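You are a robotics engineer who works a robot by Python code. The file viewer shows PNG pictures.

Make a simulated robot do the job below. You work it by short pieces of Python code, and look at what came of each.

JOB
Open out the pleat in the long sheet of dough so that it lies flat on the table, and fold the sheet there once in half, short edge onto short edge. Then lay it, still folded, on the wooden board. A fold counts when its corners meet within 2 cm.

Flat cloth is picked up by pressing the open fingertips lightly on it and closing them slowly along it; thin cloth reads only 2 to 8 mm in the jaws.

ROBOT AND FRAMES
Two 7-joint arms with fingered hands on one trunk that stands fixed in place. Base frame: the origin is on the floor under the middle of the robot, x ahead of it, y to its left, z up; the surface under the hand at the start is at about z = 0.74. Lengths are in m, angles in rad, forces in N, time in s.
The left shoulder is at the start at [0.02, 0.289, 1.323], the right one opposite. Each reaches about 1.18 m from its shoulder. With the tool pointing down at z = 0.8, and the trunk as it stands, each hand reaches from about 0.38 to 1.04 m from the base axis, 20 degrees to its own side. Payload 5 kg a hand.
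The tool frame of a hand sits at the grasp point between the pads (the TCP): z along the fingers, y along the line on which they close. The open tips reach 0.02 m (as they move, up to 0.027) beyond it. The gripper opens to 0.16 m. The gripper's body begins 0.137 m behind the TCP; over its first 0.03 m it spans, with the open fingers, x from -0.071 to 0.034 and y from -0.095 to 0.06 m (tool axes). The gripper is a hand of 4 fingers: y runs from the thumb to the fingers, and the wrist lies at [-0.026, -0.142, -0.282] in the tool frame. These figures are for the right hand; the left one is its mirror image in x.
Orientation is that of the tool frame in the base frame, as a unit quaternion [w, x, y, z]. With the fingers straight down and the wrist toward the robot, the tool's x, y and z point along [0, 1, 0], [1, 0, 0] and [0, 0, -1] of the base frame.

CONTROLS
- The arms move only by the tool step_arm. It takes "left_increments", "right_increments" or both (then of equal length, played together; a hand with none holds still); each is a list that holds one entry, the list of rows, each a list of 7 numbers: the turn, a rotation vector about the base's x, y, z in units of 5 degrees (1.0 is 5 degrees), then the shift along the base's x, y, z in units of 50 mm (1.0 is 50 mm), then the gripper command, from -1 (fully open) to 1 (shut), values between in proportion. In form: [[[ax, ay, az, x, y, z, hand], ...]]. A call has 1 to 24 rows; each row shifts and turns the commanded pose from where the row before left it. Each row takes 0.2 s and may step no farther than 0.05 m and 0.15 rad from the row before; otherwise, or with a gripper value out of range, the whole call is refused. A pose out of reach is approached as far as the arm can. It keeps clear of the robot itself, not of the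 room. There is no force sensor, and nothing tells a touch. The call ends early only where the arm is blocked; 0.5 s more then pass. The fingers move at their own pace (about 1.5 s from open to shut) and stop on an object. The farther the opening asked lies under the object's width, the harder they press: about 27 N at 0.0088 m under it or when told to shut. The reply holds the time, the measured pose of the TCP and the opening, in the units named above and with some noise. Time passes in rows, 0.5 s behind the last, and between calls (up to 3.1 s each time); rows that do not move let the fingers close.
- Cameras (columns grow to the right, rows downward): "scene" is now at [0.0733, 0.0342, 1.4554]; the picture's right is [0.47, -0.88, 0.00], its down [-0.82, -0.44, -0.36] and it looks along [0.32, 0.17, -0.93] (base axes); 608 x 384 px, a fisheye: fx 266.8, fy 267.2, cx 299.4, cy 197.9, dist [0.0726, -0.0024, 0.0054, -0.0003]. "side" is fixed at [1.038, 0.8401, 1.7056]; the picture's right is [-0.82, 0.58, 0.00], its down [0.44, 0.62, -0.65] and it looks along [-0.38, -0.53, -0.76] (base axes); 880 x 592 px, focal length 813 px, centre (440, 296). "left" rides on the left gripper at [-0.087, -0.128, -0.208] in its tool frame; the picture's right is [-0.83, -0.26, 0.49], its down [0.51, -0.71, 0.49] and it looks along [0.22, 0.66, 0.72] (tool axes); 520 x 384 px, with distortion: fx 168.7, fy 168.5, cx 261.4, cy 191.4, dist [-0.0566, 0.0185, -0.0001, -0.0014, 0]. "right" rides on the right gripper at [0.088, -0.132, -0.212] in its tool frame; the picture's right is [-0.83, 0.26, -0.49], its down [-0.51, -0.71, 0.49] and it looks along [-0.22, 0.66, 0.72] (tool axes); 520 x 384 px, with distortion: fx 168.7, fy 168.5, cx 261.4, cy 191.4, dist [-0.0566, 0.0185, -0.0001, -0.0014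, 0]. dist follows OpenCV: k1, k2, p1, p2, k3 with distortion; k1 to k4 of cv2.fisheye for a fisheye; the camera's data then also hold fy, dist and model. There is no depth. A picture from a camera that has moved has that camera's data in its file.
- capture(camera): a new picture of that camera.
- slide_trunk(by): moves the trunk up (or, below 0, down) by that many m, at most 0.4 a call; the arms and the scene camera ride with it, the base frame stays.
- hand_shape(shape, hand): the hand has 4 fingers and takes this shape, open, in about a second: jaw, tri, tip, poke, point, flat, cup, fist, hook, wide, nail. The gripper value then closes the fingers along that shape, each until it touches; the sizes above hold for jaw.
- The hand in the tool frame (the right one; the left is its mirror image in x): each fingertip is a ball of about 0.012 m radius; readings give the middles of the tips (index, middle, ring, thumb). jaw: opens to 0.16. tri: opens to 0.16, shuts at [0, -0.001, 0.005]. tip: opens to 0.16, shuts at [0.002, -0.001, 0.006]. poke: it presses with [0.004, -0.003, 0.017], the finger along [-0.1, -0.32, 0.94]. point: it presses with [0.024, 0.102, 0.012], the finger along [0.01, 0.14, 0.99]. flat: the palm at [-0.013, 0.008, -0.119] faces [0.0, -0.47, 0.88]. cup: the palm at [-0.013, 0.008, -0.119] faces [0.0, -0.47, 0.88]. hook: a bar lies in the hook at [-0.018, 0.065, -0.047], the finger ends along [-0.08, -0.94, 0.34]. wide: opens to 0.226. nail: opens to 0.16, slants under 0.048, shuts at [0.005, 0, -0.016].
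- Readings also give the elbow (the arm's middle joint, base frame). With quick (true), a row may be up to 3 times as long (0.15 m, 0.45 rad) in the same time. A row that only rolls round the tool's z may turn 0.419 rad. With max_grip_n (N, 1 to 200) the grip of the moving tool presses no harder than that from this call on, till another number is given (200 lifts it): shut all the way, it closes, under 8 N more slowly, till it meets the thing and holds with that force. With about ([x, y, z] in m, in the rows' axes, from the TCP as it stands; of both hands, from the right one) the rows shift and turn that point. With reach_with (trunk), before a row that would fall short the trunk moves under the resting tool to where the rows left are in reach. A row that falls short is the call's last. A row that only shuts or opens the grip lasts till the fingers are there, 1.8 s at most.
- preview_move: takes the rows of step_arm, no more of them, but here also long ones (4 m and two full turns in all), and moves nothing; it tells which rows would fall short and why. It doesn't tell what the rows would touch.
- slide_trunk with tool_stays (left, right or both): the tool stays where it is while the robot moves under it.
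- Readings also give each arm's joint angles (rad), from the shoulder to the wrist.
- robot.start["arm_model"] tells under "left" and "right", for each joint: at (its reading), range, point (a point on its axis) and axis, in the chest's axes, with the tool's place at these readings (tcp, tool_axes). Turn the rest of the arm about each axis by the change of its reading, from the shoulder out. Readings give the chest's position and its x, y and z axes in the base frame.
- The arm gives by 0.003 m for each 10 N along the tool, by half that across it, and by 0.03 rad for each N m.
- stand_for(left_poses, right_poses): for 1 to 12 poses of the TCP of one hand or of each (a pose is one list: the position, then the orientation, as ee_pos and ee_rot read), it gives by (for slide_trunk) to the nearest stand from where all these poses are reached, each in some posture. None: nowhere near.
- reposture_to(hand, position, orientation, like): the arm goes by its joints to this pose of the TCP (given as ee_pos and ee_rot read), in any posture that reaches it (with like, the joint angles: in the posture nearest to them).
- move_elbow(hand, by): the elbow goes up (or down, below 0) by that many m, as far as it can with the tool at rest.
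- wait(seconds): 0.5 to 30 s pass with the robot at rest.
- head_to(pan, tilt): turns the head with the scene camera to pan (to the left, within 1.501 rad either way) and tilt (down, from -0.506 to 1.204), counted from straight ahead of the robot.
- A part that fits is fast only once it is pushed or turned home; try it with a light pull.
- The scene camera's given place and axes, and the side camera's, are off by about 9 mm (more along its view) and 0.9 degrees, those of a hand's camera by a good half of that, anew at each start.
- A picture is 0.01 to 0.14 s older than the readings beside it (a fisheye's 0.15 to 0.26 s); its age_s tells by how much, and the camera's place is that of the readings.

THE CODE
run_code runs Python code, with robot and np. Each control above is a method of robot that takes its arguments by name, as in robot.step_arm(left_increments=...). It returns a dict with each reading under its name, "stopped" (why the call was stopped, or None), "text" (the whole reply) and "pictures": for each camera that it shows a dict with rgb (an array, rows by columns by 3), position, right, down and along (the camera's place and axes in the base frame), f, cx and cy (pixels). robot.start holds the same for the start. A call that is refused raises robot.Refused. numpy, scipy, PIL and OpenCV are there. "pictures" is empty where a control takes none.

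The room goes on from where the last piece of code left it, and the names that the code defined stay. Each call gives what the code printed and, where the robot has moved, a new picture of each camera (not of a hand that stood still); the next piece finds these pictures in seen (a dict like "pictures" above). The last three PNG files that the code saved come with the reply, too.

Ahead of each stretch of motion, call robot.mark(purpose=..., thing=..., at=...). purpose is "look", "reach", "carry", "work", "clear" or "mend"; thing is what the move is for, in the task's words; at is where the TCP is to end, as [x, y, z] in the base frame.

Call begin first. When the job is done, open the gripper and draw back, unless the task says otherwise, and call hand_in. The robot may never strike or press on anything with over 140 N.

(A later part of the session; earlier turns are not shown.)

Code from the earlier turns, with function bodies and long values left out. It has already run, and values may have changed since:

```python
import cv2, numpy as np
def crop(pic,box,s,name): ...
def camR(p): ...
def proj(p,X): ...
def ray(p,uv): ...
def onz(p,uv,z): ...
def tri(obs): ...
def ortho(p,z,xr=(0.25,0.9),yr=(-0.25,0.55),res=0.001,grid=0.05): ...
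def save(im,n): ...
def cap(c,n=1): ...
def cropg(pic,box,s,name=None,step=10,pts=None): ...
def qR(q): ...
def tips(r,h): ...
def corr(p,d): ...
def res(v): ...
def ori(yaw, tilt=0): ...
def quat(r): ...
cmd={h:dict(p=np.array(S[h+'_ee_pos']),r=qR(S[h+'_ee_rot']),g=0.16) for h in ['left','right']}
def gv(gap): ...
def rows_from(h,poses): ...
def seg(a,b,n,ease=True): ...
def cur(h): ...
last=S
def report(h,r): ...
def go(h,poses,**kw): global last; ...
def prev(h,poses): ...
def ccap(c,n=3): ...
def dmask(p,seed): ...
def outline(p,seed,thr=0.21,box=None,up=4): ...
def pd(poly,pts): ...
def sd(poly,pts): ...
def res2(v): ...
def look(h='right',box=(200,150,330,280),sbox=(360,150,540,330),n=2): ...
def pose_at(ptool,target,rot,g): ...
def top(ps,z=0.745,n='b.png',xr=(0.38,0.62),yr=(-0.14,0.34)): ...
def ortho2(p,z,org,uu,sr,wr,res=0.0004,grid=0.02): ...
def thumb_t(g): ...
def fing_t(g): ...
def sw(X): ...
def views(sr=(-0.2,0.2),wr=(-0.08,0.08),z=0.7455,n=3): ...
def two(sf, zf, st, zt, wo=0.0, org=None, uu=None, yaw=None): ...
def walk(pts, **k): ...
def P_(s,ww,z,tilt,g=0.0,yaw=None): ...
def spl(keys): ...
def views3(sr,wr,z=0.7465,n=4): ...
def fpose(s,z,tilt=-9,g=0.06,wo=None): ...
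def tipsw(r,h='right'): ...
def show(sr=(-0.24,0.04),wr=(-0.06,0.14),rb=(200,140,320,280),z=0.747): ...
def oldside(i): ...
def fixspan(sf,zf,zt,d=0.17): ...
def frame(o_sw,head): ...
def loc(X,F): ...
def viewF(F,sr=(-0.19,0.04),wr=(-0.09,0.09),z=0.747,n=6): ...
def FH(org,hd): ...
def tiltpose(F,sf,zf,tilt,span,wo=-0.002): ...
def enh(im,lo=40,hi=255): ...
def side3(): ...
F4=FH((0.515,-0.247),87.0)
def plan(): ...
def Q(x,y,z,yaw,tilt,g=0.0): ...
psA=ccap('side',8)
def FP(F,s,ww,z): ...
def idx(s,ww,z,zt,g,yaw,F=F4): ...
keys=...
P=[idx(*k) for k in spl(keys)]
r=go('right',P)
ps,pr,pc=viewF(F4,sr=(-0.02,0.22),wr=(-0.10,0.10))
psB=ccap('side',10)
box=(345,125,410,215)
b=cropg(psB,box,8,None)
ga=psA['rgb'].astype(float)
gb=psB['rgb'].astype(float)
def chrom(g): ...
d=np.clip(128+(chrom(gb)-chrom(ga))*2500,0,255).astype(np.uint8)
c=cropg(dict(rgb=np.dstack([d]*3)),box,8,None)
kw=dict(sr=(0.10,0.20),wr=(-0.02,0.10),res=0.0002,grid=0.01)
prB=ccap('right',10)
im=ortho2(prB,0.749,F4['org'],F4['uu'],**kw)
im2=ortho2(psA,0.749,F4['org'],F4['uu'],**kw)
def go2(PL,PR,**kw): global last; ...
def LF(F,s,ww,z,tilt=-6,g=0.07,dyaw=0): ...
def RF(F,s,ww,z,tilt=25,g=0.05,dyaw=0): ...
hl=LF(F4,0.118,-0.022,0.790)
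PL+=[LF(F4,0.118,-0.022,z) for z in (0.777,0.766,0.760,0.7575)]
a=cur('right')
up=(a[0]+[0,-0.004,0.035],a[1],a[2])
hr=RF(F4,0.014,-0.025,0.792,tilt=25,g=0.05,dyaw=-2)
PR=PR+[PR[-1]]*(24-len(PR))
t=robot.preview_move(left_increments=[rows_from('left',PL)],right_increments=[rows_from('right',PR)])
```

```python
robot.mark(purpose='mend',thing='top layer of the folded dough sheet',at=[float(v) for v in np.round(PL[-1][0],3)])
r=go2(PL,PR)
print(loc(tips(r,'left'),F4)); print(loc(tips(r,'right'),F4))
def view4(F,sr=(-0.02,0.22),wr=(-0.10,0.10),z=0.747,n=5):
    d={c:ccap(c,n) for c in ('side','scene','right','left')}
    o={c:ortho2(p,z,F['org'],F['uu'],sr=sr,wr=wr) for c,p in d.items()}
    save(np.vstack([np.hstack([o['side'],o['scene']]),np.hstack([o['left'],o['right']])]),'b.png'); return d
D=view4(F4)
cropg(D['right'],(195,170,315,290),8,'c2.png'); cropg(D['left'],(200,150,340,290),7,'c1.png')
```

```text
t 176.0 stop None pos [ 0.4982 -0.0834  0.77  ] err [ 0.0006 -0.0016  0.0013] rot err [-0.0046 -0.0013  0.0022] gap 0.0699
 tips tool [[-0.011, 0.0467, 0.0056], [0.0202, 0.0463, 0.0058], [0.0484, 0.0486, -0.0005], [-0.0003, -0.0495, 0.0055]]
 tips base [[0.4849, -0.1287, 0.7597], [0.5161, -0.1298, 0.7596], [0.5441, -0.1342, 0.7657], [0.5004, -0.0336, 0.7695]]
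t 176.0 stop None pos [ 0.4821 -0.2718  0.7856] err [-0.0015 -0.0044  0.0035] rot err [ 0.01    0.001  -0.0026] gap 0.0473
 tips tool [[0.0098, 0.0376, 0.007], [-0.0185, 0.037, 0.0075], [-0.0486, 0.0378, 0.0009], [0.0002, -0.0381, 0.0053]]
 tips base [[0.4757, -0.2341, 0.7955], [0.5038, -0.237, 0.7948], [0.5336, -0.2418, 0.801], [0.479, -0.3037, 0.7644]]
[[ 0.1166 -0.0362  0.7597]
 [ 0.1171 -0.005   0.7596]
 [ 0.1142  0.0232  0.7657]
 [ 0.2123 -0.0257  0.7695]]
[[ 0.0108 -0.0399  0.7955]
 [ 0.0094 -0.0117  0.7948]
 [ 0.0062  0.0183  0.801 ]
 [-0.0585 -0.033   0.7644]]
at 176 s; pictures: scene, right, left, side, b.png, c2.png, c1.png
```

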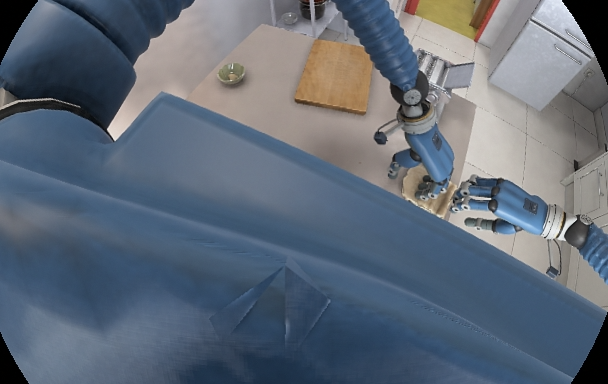

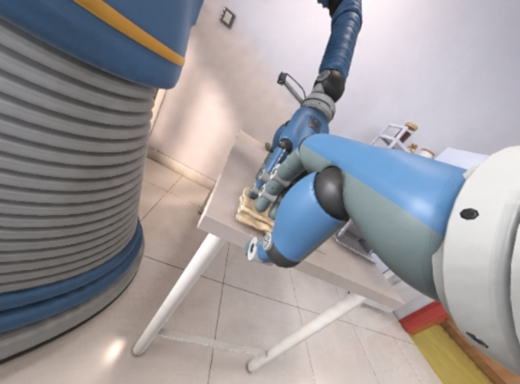

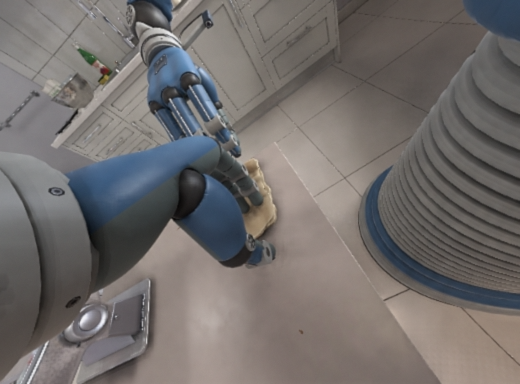

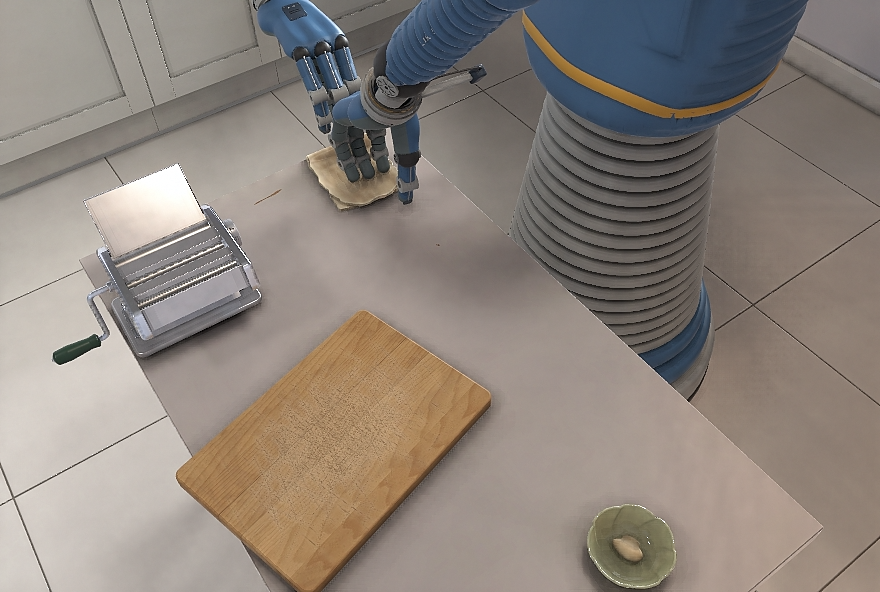

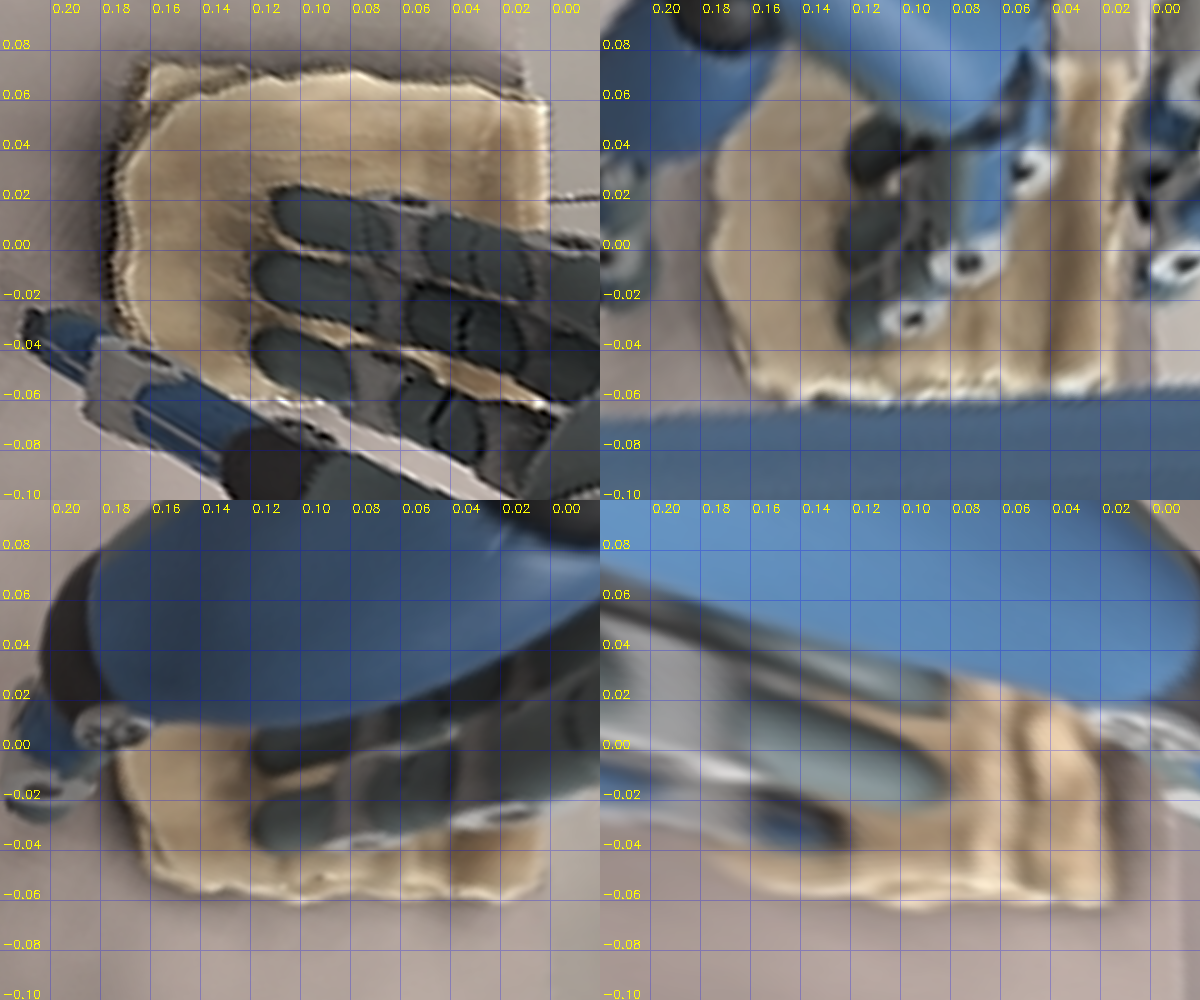

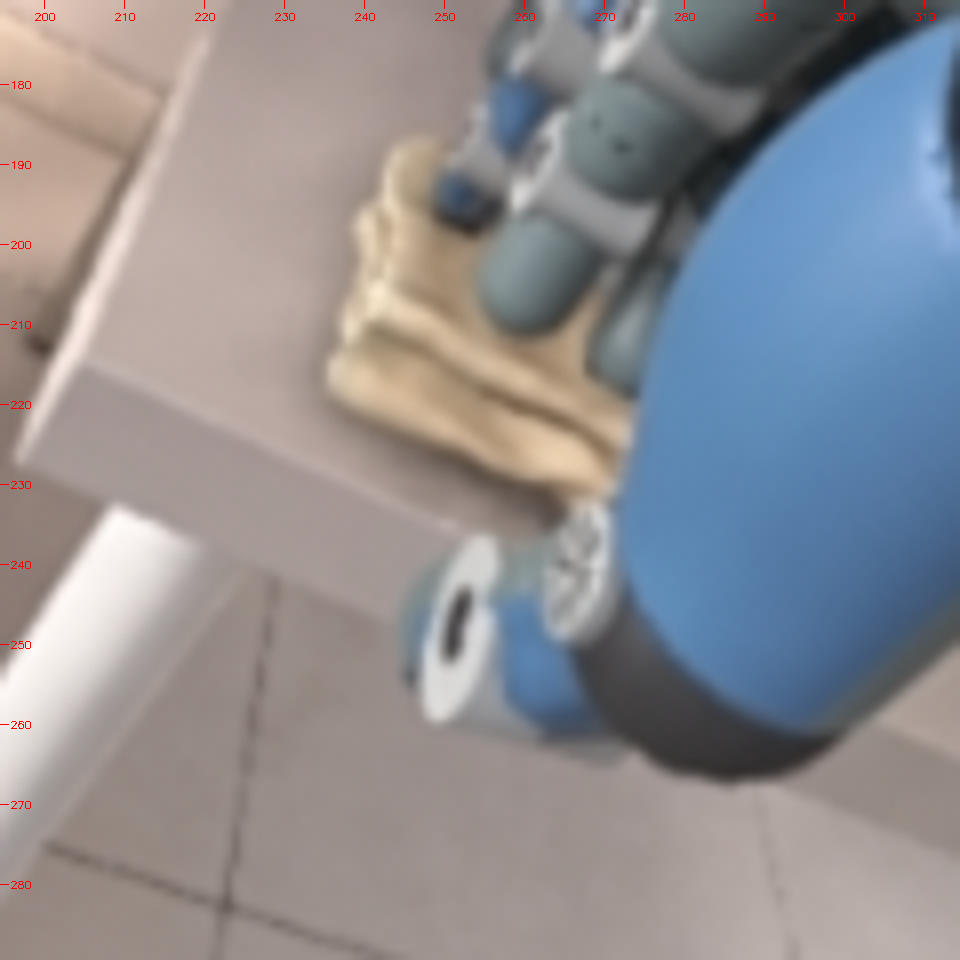

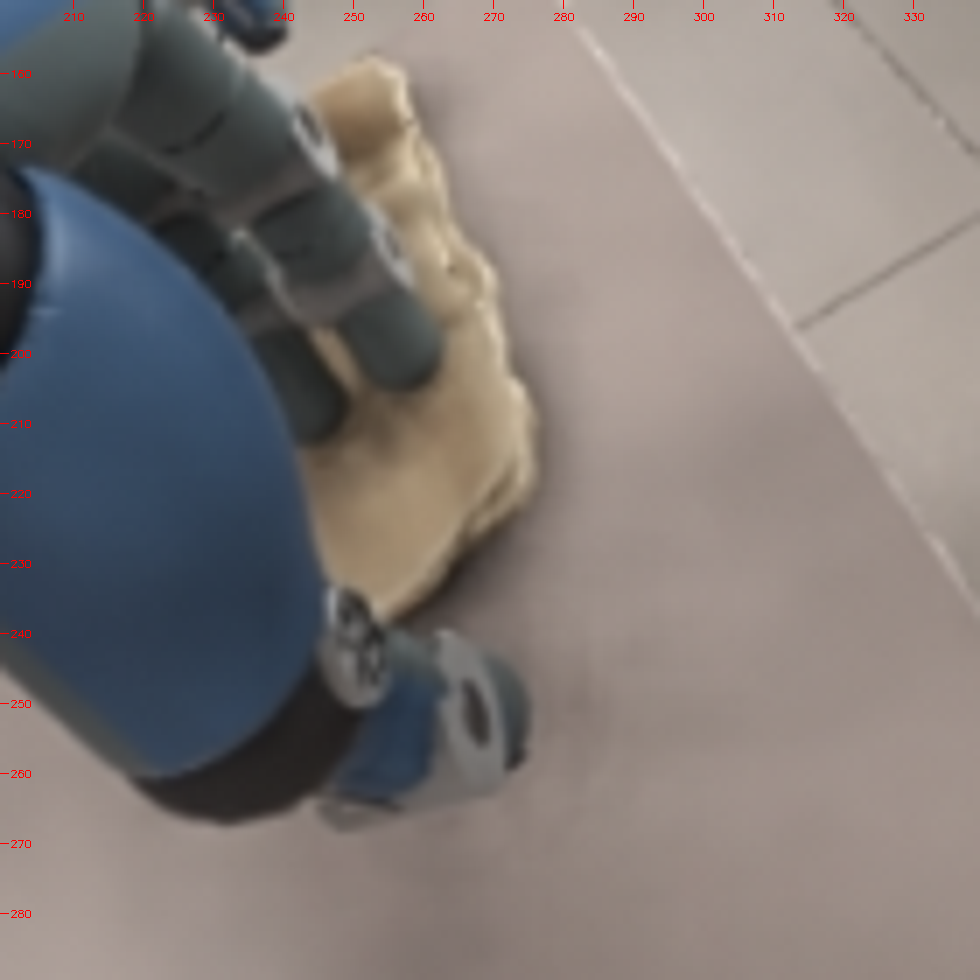

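```python
keys=[(0,0.014,0.792),(2,0.017,0.775),(4,0.020,0.7630),(7,0.027,0.7585),(9,0.029,0.7540)]
P=[RF(F4,k[0],-0.025,k[1],tilt=25,g=0.05,dyaw=-2) for k in spl(keys)]
robot.mark(purpose='mend',thing='lower lip of the fold of the dough sheet',at=[float(v) for v in np.round(P[-1][0],3)])
r=go('right',P)
print(loc(tips(r,'left'),F4)); print(loc(tips(r,'right'),F4))
D=view4(F4)
cropg(D['right'],(205,160,305,260),9,'c2.png'); cropg(D['left'],(215,140,305,250),9,'c1.png')
```

```text
t 178.4 stop None pos [ 0.4833 -0.2549  0.7478] err [-0.0011 -0.0025  0.0037] rot err [ 0.0098 -0.0033 -0.0015] gap 0.0494
 tips tool [[0.0101, 0.0368, 0.0055], [-0.0198, 0.037, 0.0062], [-0.0487, 0.038, -0.0002], [-0.0001, -0.0386, 0.0049]]
 tips base [[0.4764, -0.2186, 0.7587], [0.5062, -0.2207, 0.7582], [0.5348, -0.2252, 0.7645], [0.4806, -0.2875, 0.7267]]
[[ 0.1168 -0.0363  0.7597]
 [ 0.1168 -0.0061  0.7593]
 [ 0.1144  0.0231  0.7657]
 [ 0.2125 -0.0259  0.7695]]
[[ 0.0264 -0.0401  0.7587]
 [ 0.0258 -0.0102  0.7582]
 [ 0.0228  0.0186  0.7645]
 [-0.0422 -0.0323  0.7267]]
at 178 s; pictures: scene, right, side, b.png, c2.png, c1.png
```

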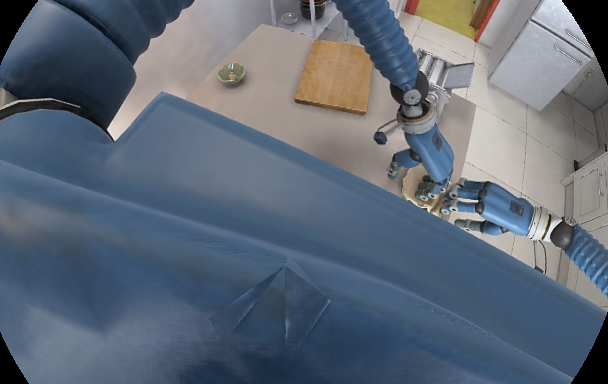

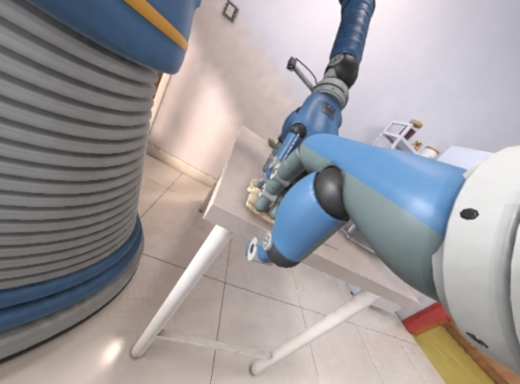

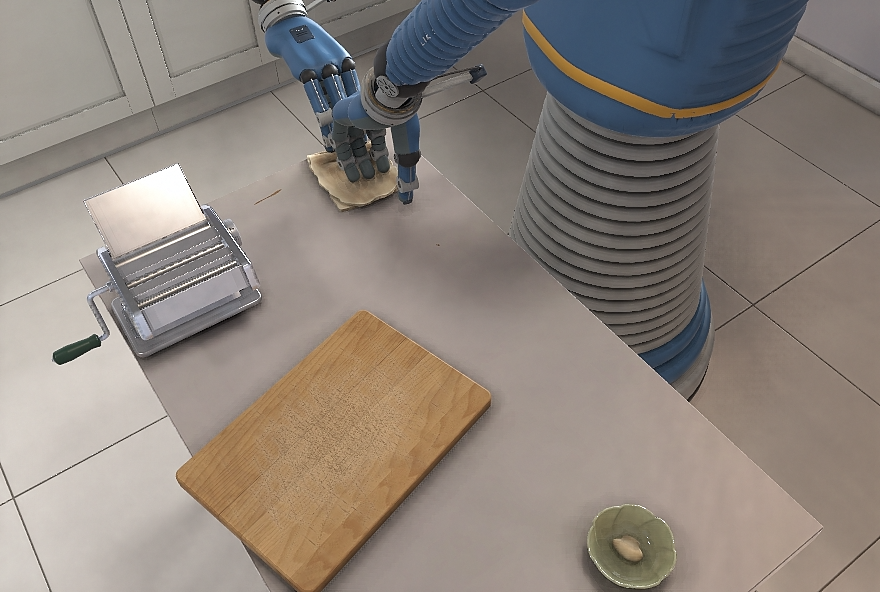

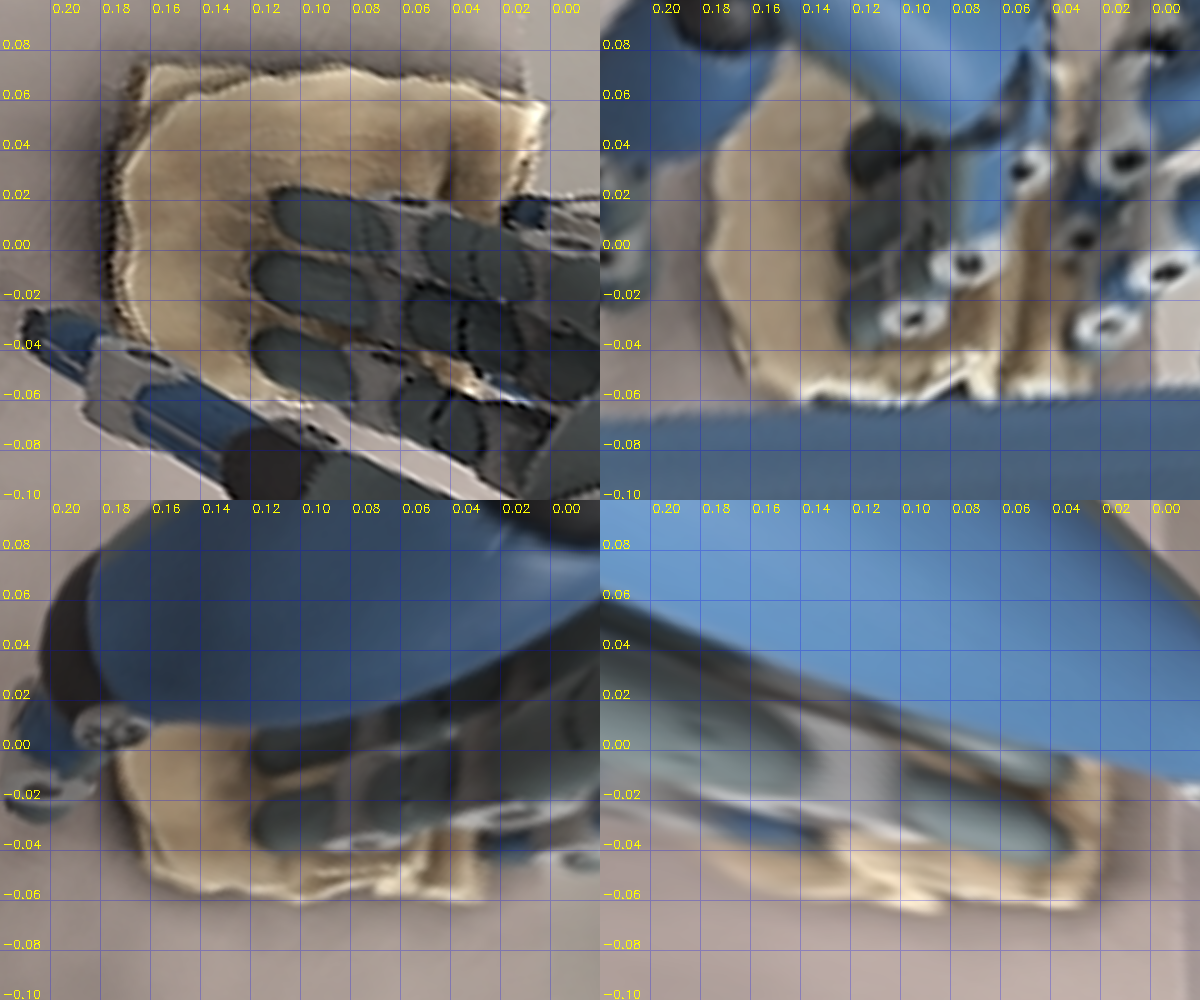

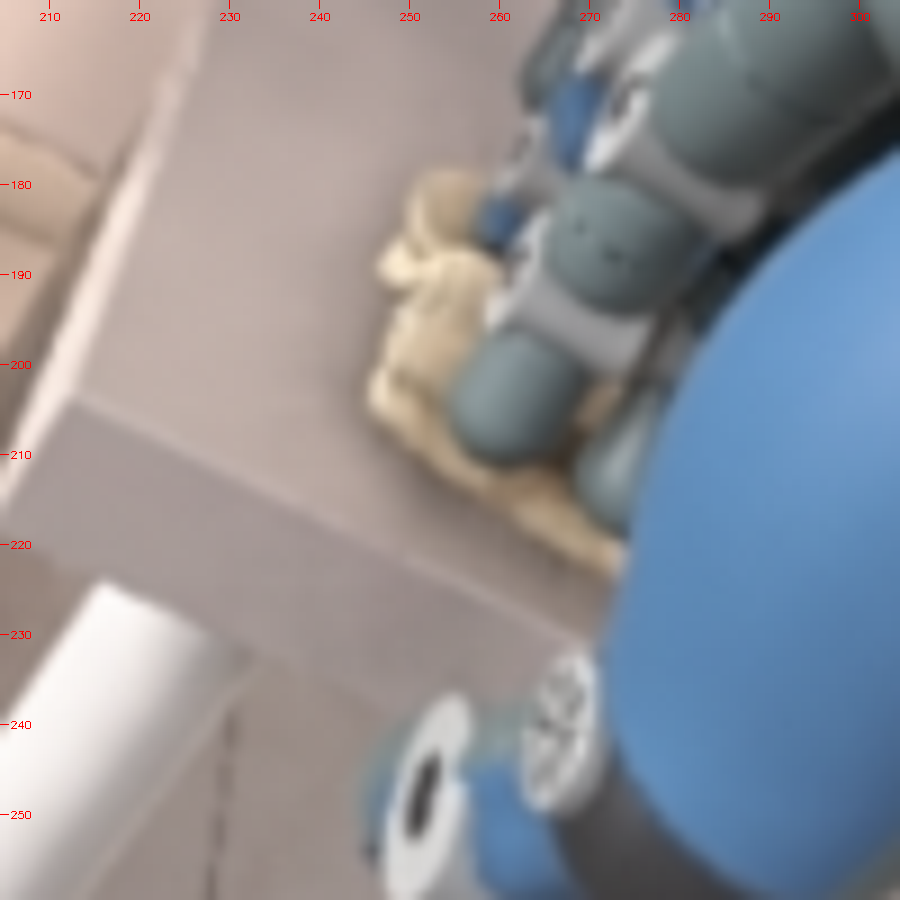

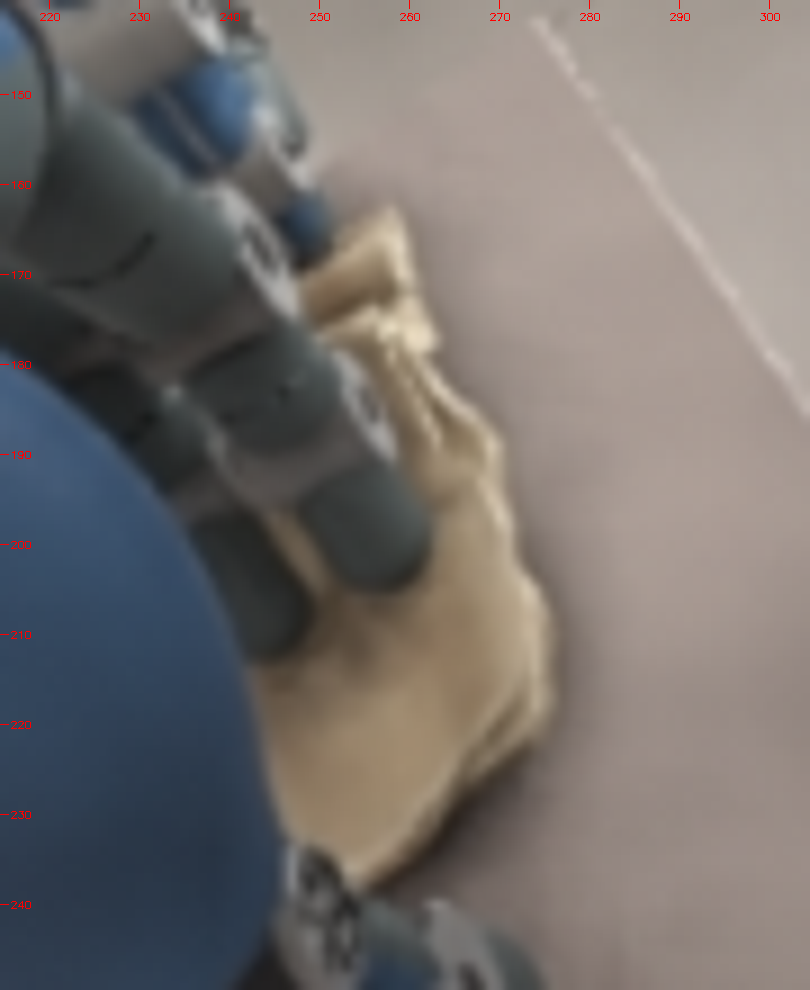

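```python
PR=[RF(F4,s,-0.025,0.7535,tilt=25,g=0.05,dyaw=-2) for s in (0.026,0.023,0.020,0.018,0.018,0.018,0.018,0.018)]
PL=[LF(F4,s,-0.022+0.2*(s-0.118),0.7580) for s in (0.118,0.118,0.118,0.120,0.124,0.128,0.132,0.136)]
robot.mark(purpose='mend',thing='top layer of the folded dough sheet',at=[float(v) for v in np.round(PL[-1][0],3)])
r=go2(PL,PR)
print(loc(tips(r,'left'),F4)); print(loc(tips(r,'right'),F4))
D=view4(F4)
cropg(D['right'],(205,160,305,260),9,'c2.png'); cropg(D['left'],(215,140,305,250),9,'c1.png')
```

```text
t 180.6 stop None pos [ 0.5017 -0.0675  0.7715] err [-0.0005 -0.0035  0.0023] rot err [-0.0107  0.001   0.0003] gap 0.0707
 tips tool [[-0.0109, 0.0498, 0.0062], [0.0192, 0.0468, 0.0061], [0.0484, 0.0486, -0.0005], [-0.0003, -0.0495, 0.0055]]
 tips base [[0.4883, -0.1159, 0.7607], [0.5185, -0.1145, 0.761], [0.5475, -0.1184, 0.7674], [0.504, -0.0178, 0.7707]]
t 180.6 stop None pos [ 0.482  -0.2633  0.7479] err [-0.0018  0.0001  0.0043] rot err [ 0.0136 -0.0043  0.0024] gap 0.0493
 tips tool [[0.0094, 0.0378, 0.007], [-0.0193, 0.0376, 0.0063], [-0.0487, 0.038, -0.0002], [-0.0001, -0.0386, 0.0049]]
 tips base [[0.4757, -0.2256, 0.758], [0.5043, -0.2285, 0.7587], [0.5334, -0.2334, 0.7648], [0.4794, -0.2958, 0.7267]]
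[[ 0.1296 -0.0336  0.7607]
 [ 0.1325 -0.0035  0.761 ]
 [ 0.1301  0.0257  0.7674]
 [ 0.2284 -0.023   0.7707]]
[[ 0.0194 -0.0403  0.758 ]
 [ 0.0179 -0.0117  0.7587]
 [ 0.0145  0.0176  0.7648]
 [-0.0506 -0.033   0.7267]]
at 181 s; pictures: scene, right, left, side, b.png, c2.png, c1.png
```

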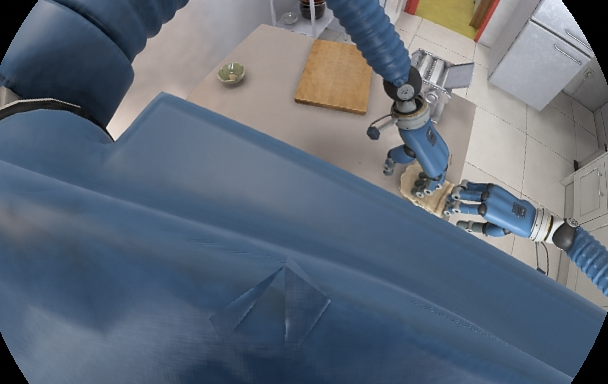

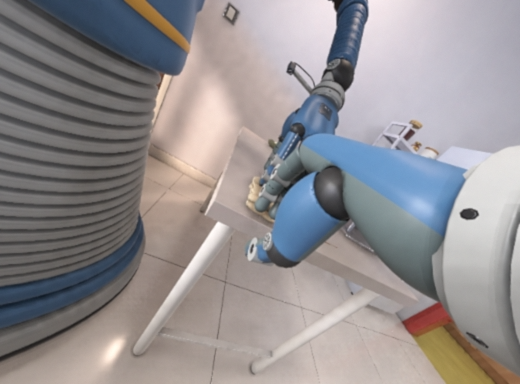

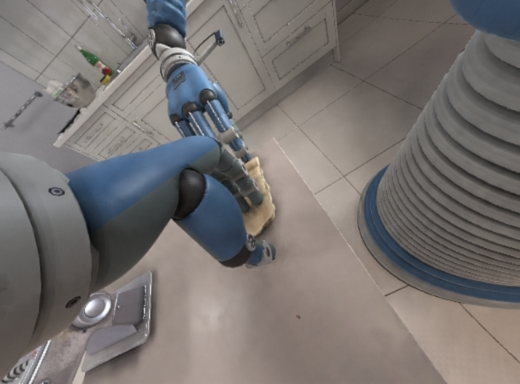

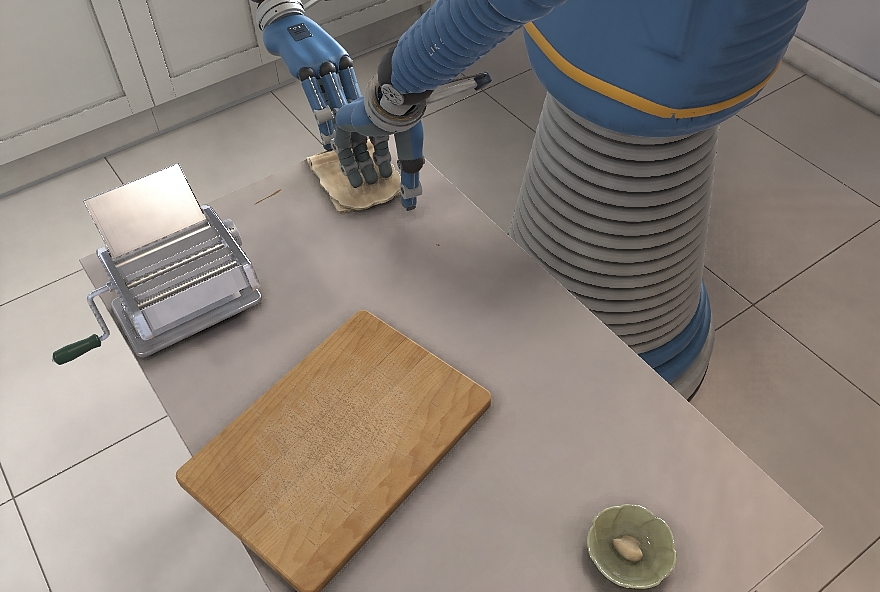

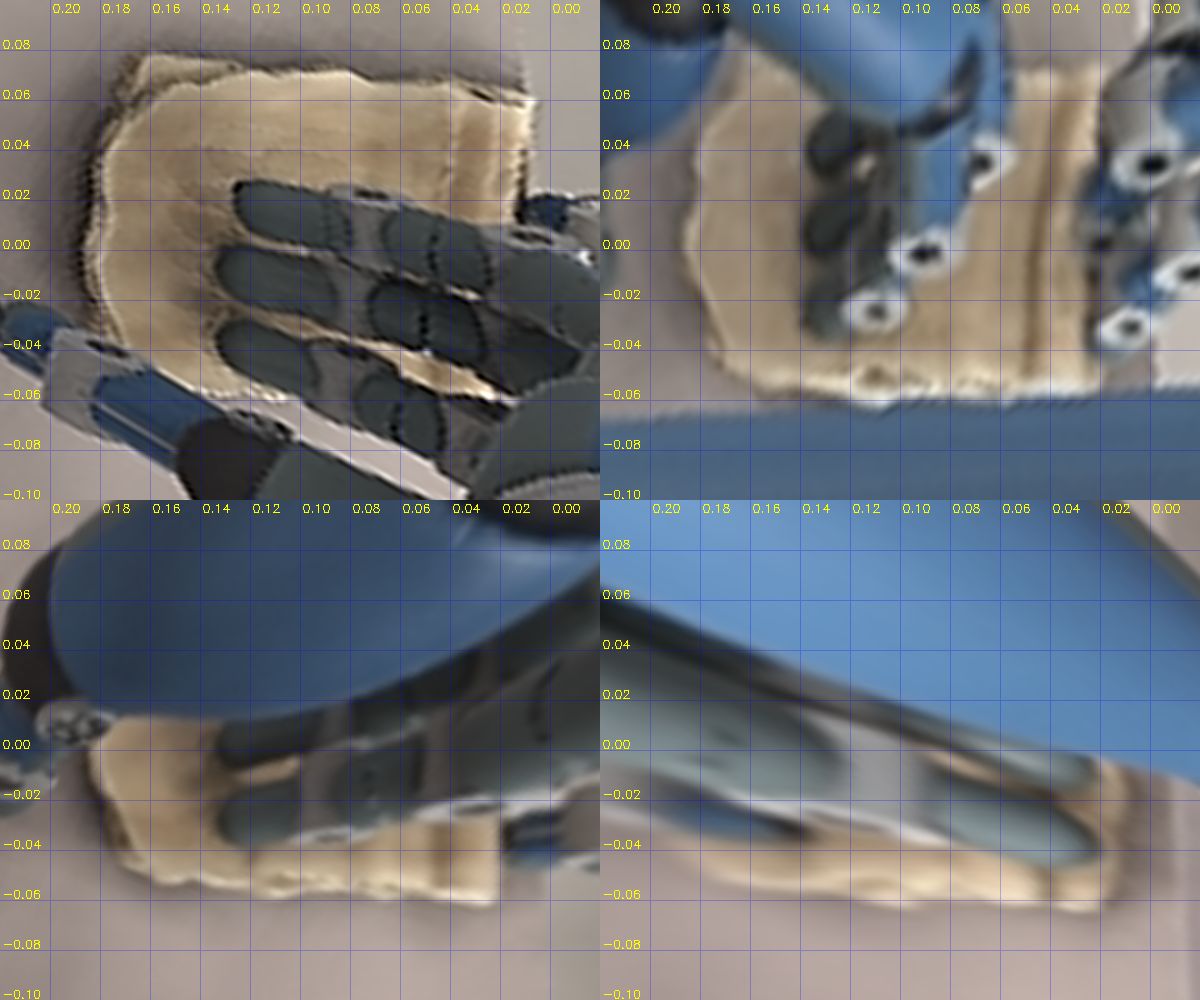

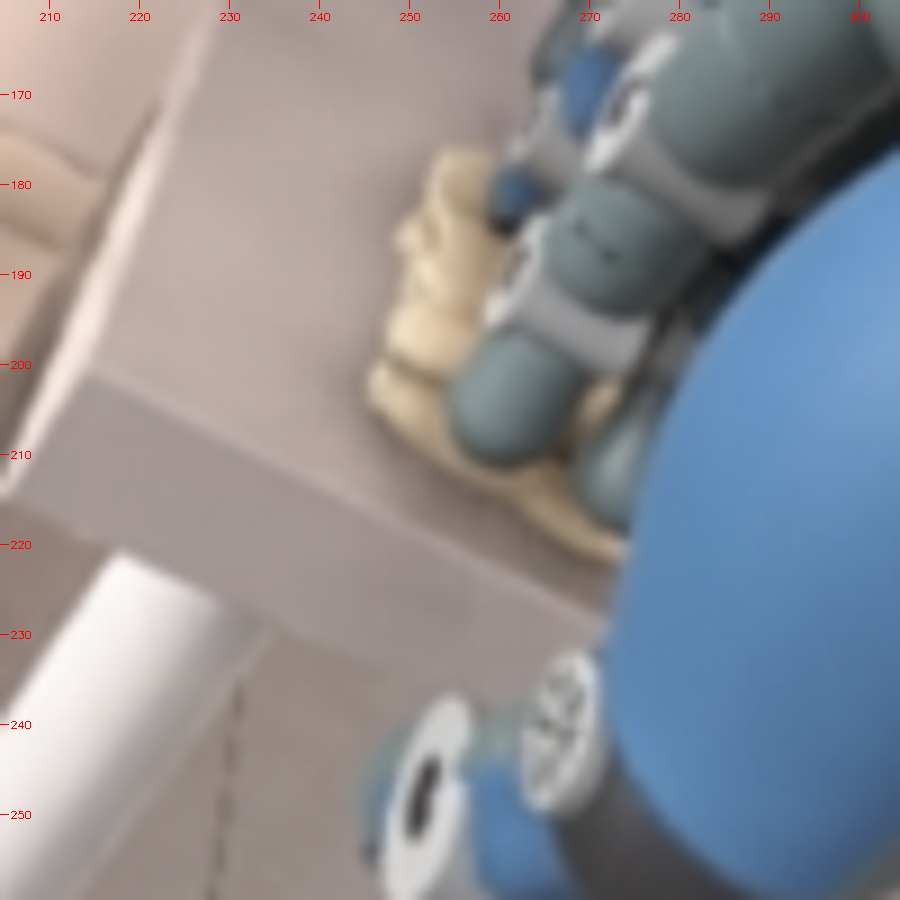

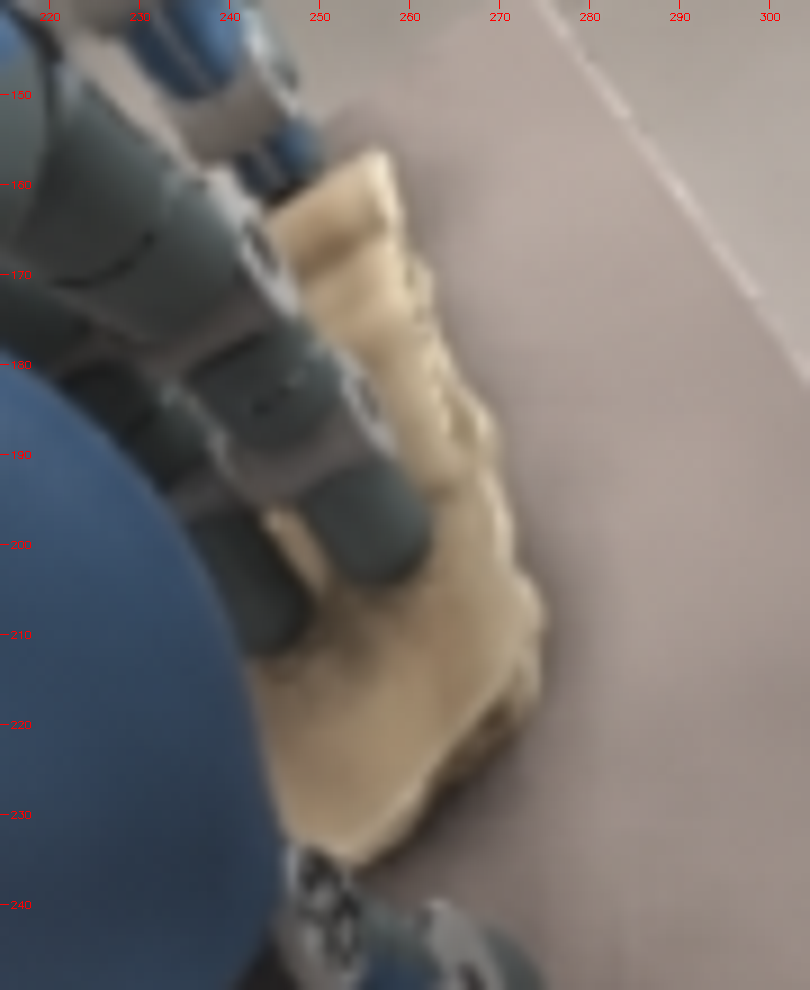

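```python
print(F4)
print(cur('right'), cur('left'))
```

```text
{'org': array([ 0.515, -0.247,  0.   ]), 'uu': array([0.0523, 0.9986, 0.    ]), 'yaw': 87.0}
(array([ 0.4838, -0.2634,  0.7436]), Rotation.from_matrix(array([[-0.9962,  0.079 ,  0.0368],
                            [ 0.0872,  0.9029,  0.421 ],
                            [ 0.    ,  0.4226, -0.9063]])), 0.05) (array([ 0.5022, -0.064 ,  0.7692]), Rotation.from_matrix(array([[ 0.9986, -0.052 ,  0.0055],
                            [-0.0523, -0.9932,  0.1044],
                            [ 0.    , -0.1045, -0.9945]])), 0.07)
at 181 s; pictures: none, as the robot has not moved
```

```python
d=view4(F4)
cropg(d['side'],(480,100,760,300),4,'a.png') if False else None
uvs=proj(d['side'],np.array([FP(F4,s,w,0.745) for s in (-0.03,0.24) for w in (-0.11,0.11)]))
print(uvs)
x0,y0=uvs.min(0).astype(int); x1,y1=uvs.max(0).astype(int)
im=cv2.resize(d['side']['rgb'][y0:y1,x0:x1],None,fx=6,fy=6,interpolation=cv2.INTER_CUBIC); save(im,'a.png')
save(cv2.resize(d['left']['rgb'],None,fx=2.4,fy=2.4,interpolation=cv2.INTER_CUBIC),'c.png')
```

```text
[[378.5146 115.3189]
 [273.0988 156.5278]
 [455.8268 196.5927]
 [342.9644 246.959 ]]
at 181 s; pictures: b.png, a.png, c.png
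```

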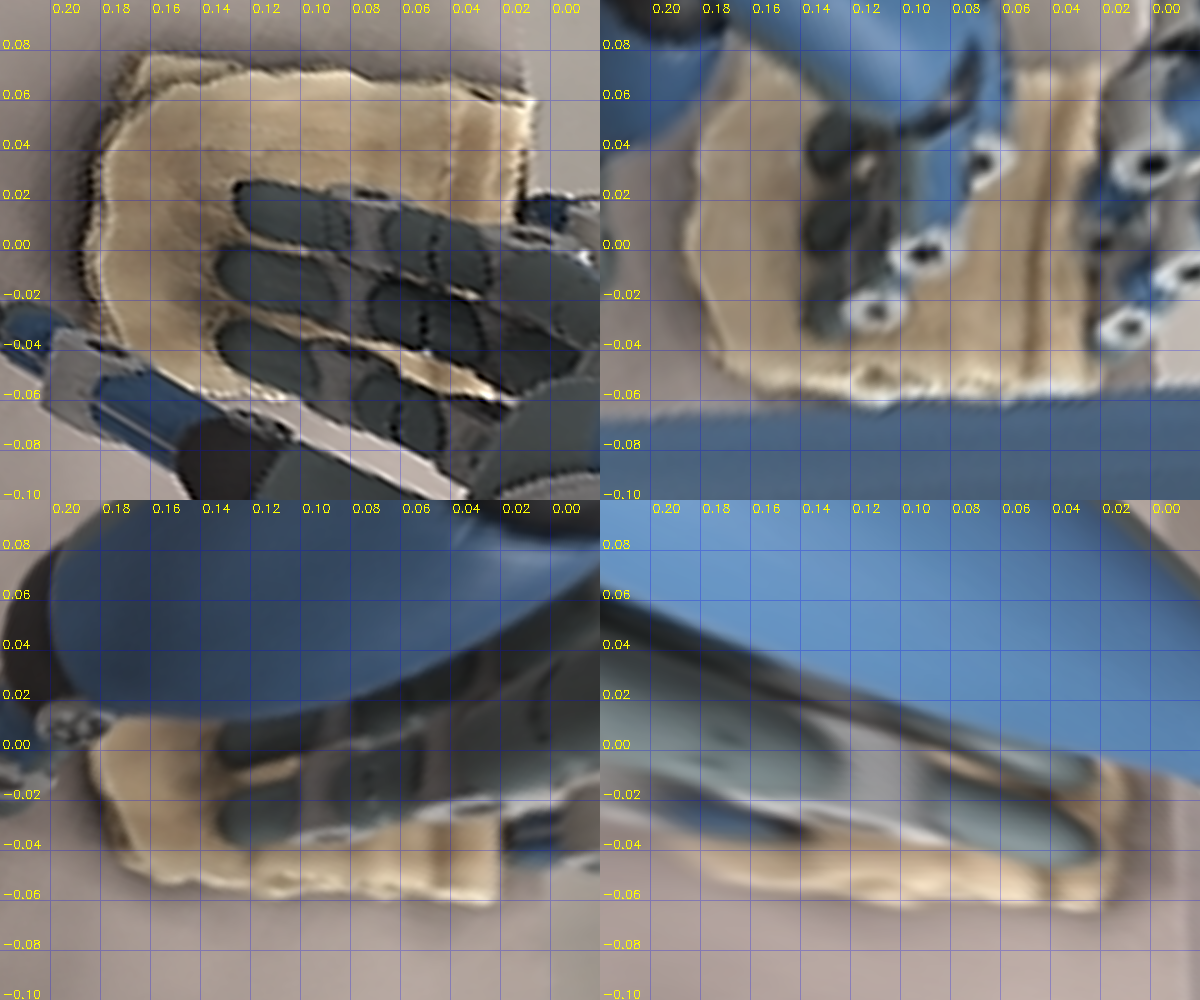

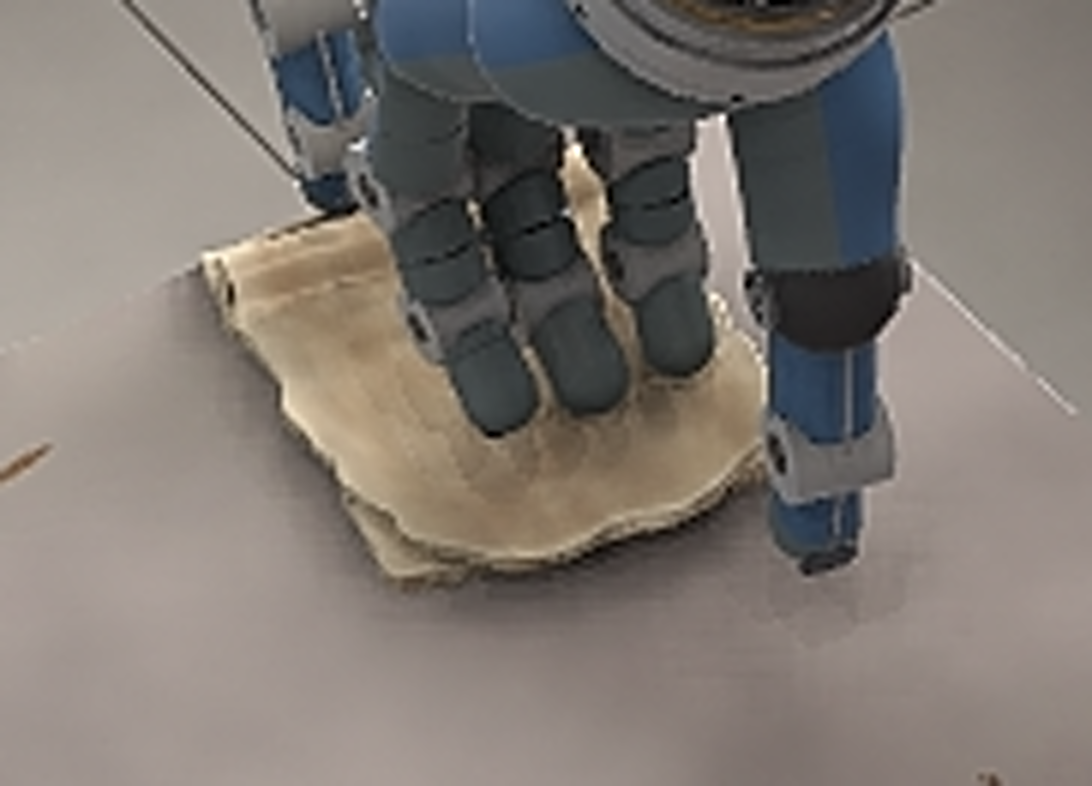

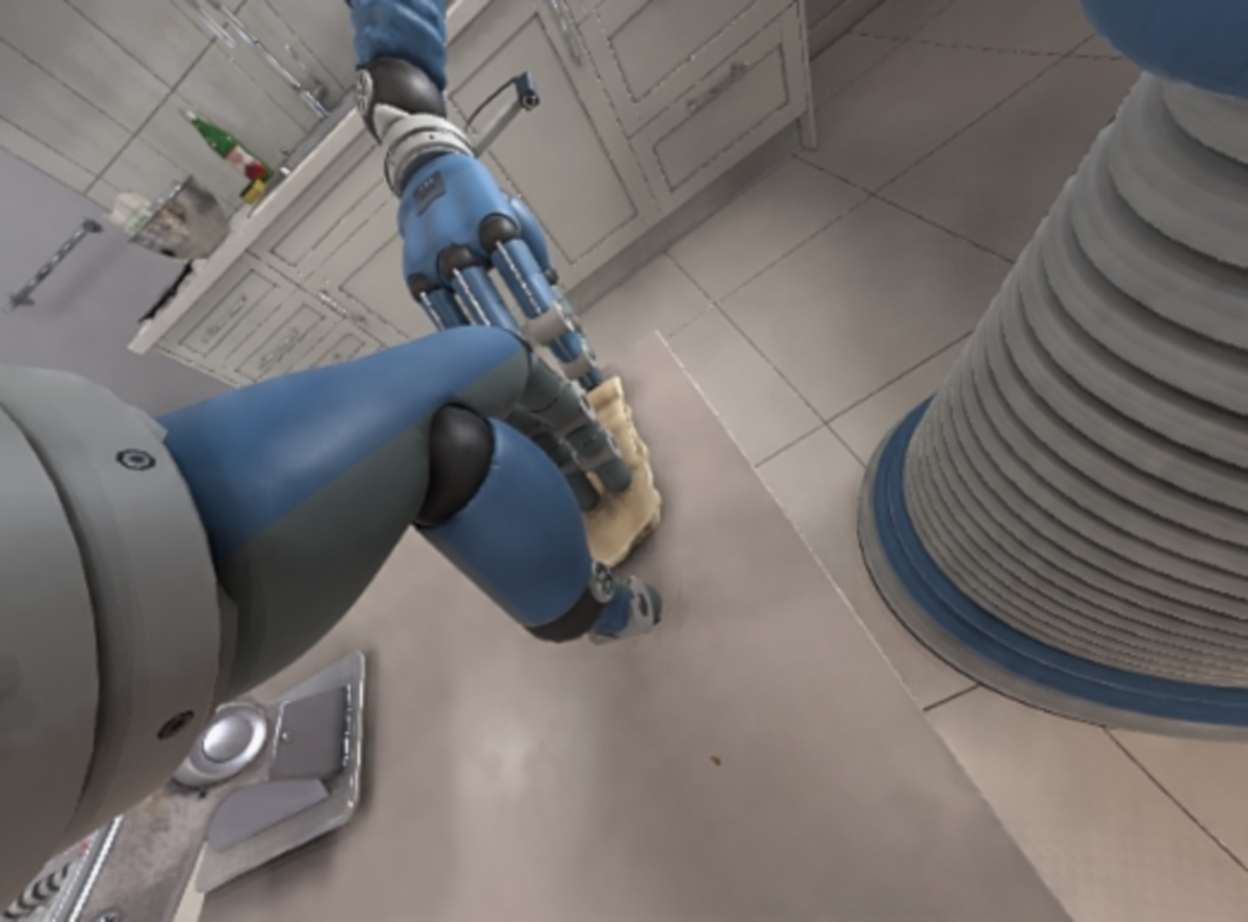

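```python
d_prev=d
tgt=LF(F4,0.150,-0.0115,0.7580)
robot.mark(purpose="work",thing="top layer of the folded dough sheet",at=[float(v) for v in tgt[0]])
r=go('left',seg(cur('left'),tgt,5))
print(loc(tips(r,'left'),F4)); print(loc(tips(r,'right'),F4))
d=view4(F4)
def sidecrop(d,F=F4,name='a.png',sr=(-0.03,0.24),wr=(-0.11,0.11),k=6):
    uvs=proj(d['side'],np.array([FP(F,s,w,0.745) for s in sr for w in wr]))
    x0,y0=uvs.min(0).astype(int); x1,y1=uvs.max(0).astype(int)
    im=cv2.resize(d['side']['rgb'][y0:y1,x0:x1],None,fx=k,fy=k,interpolation=cv2.INTER_CUBIC); save(im,name)
sidecrop(d)
```

```text
t 182.2 stop None pos [ 0.5095 -0.053   0.7718] err [-0.0003 -0.0026  0.0026] rot err [-0.0087  0.0011 -0.0016] gap 0.0701
 tips tool [[-0.0102, 0.0467, 0.0062], [0.0192, 0.0468, 0.0061], [0.0484, 0.0486, -0.0005], [-0.0003, -0.0495, 0.0055]]
 tips base [[0.4968, -0.0983, 0.7612], [0.5262, -0.1, 0.7612], [0.5552, -0.104, 0.7676], [0.5119, -0.0033, 0.7711]]
[[ 0.1476 -0.0259  0.7612]
 [ 0.1474  0.0035  0.7612]
 [ 0.1449  0.0327  0.7676]
 [ 0.2432 -0.0159  0.7711]]
[[ 0.0182 -0.0411  0.7589]
 [ 0.0167 -0.012   0.758 ]
 [ 0.0145  0.0177  0.765 ]
 [-0.0506 -0.0329  0.7269]]
at 182 s; pictures: scene, left, side, b.png, a.png
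```

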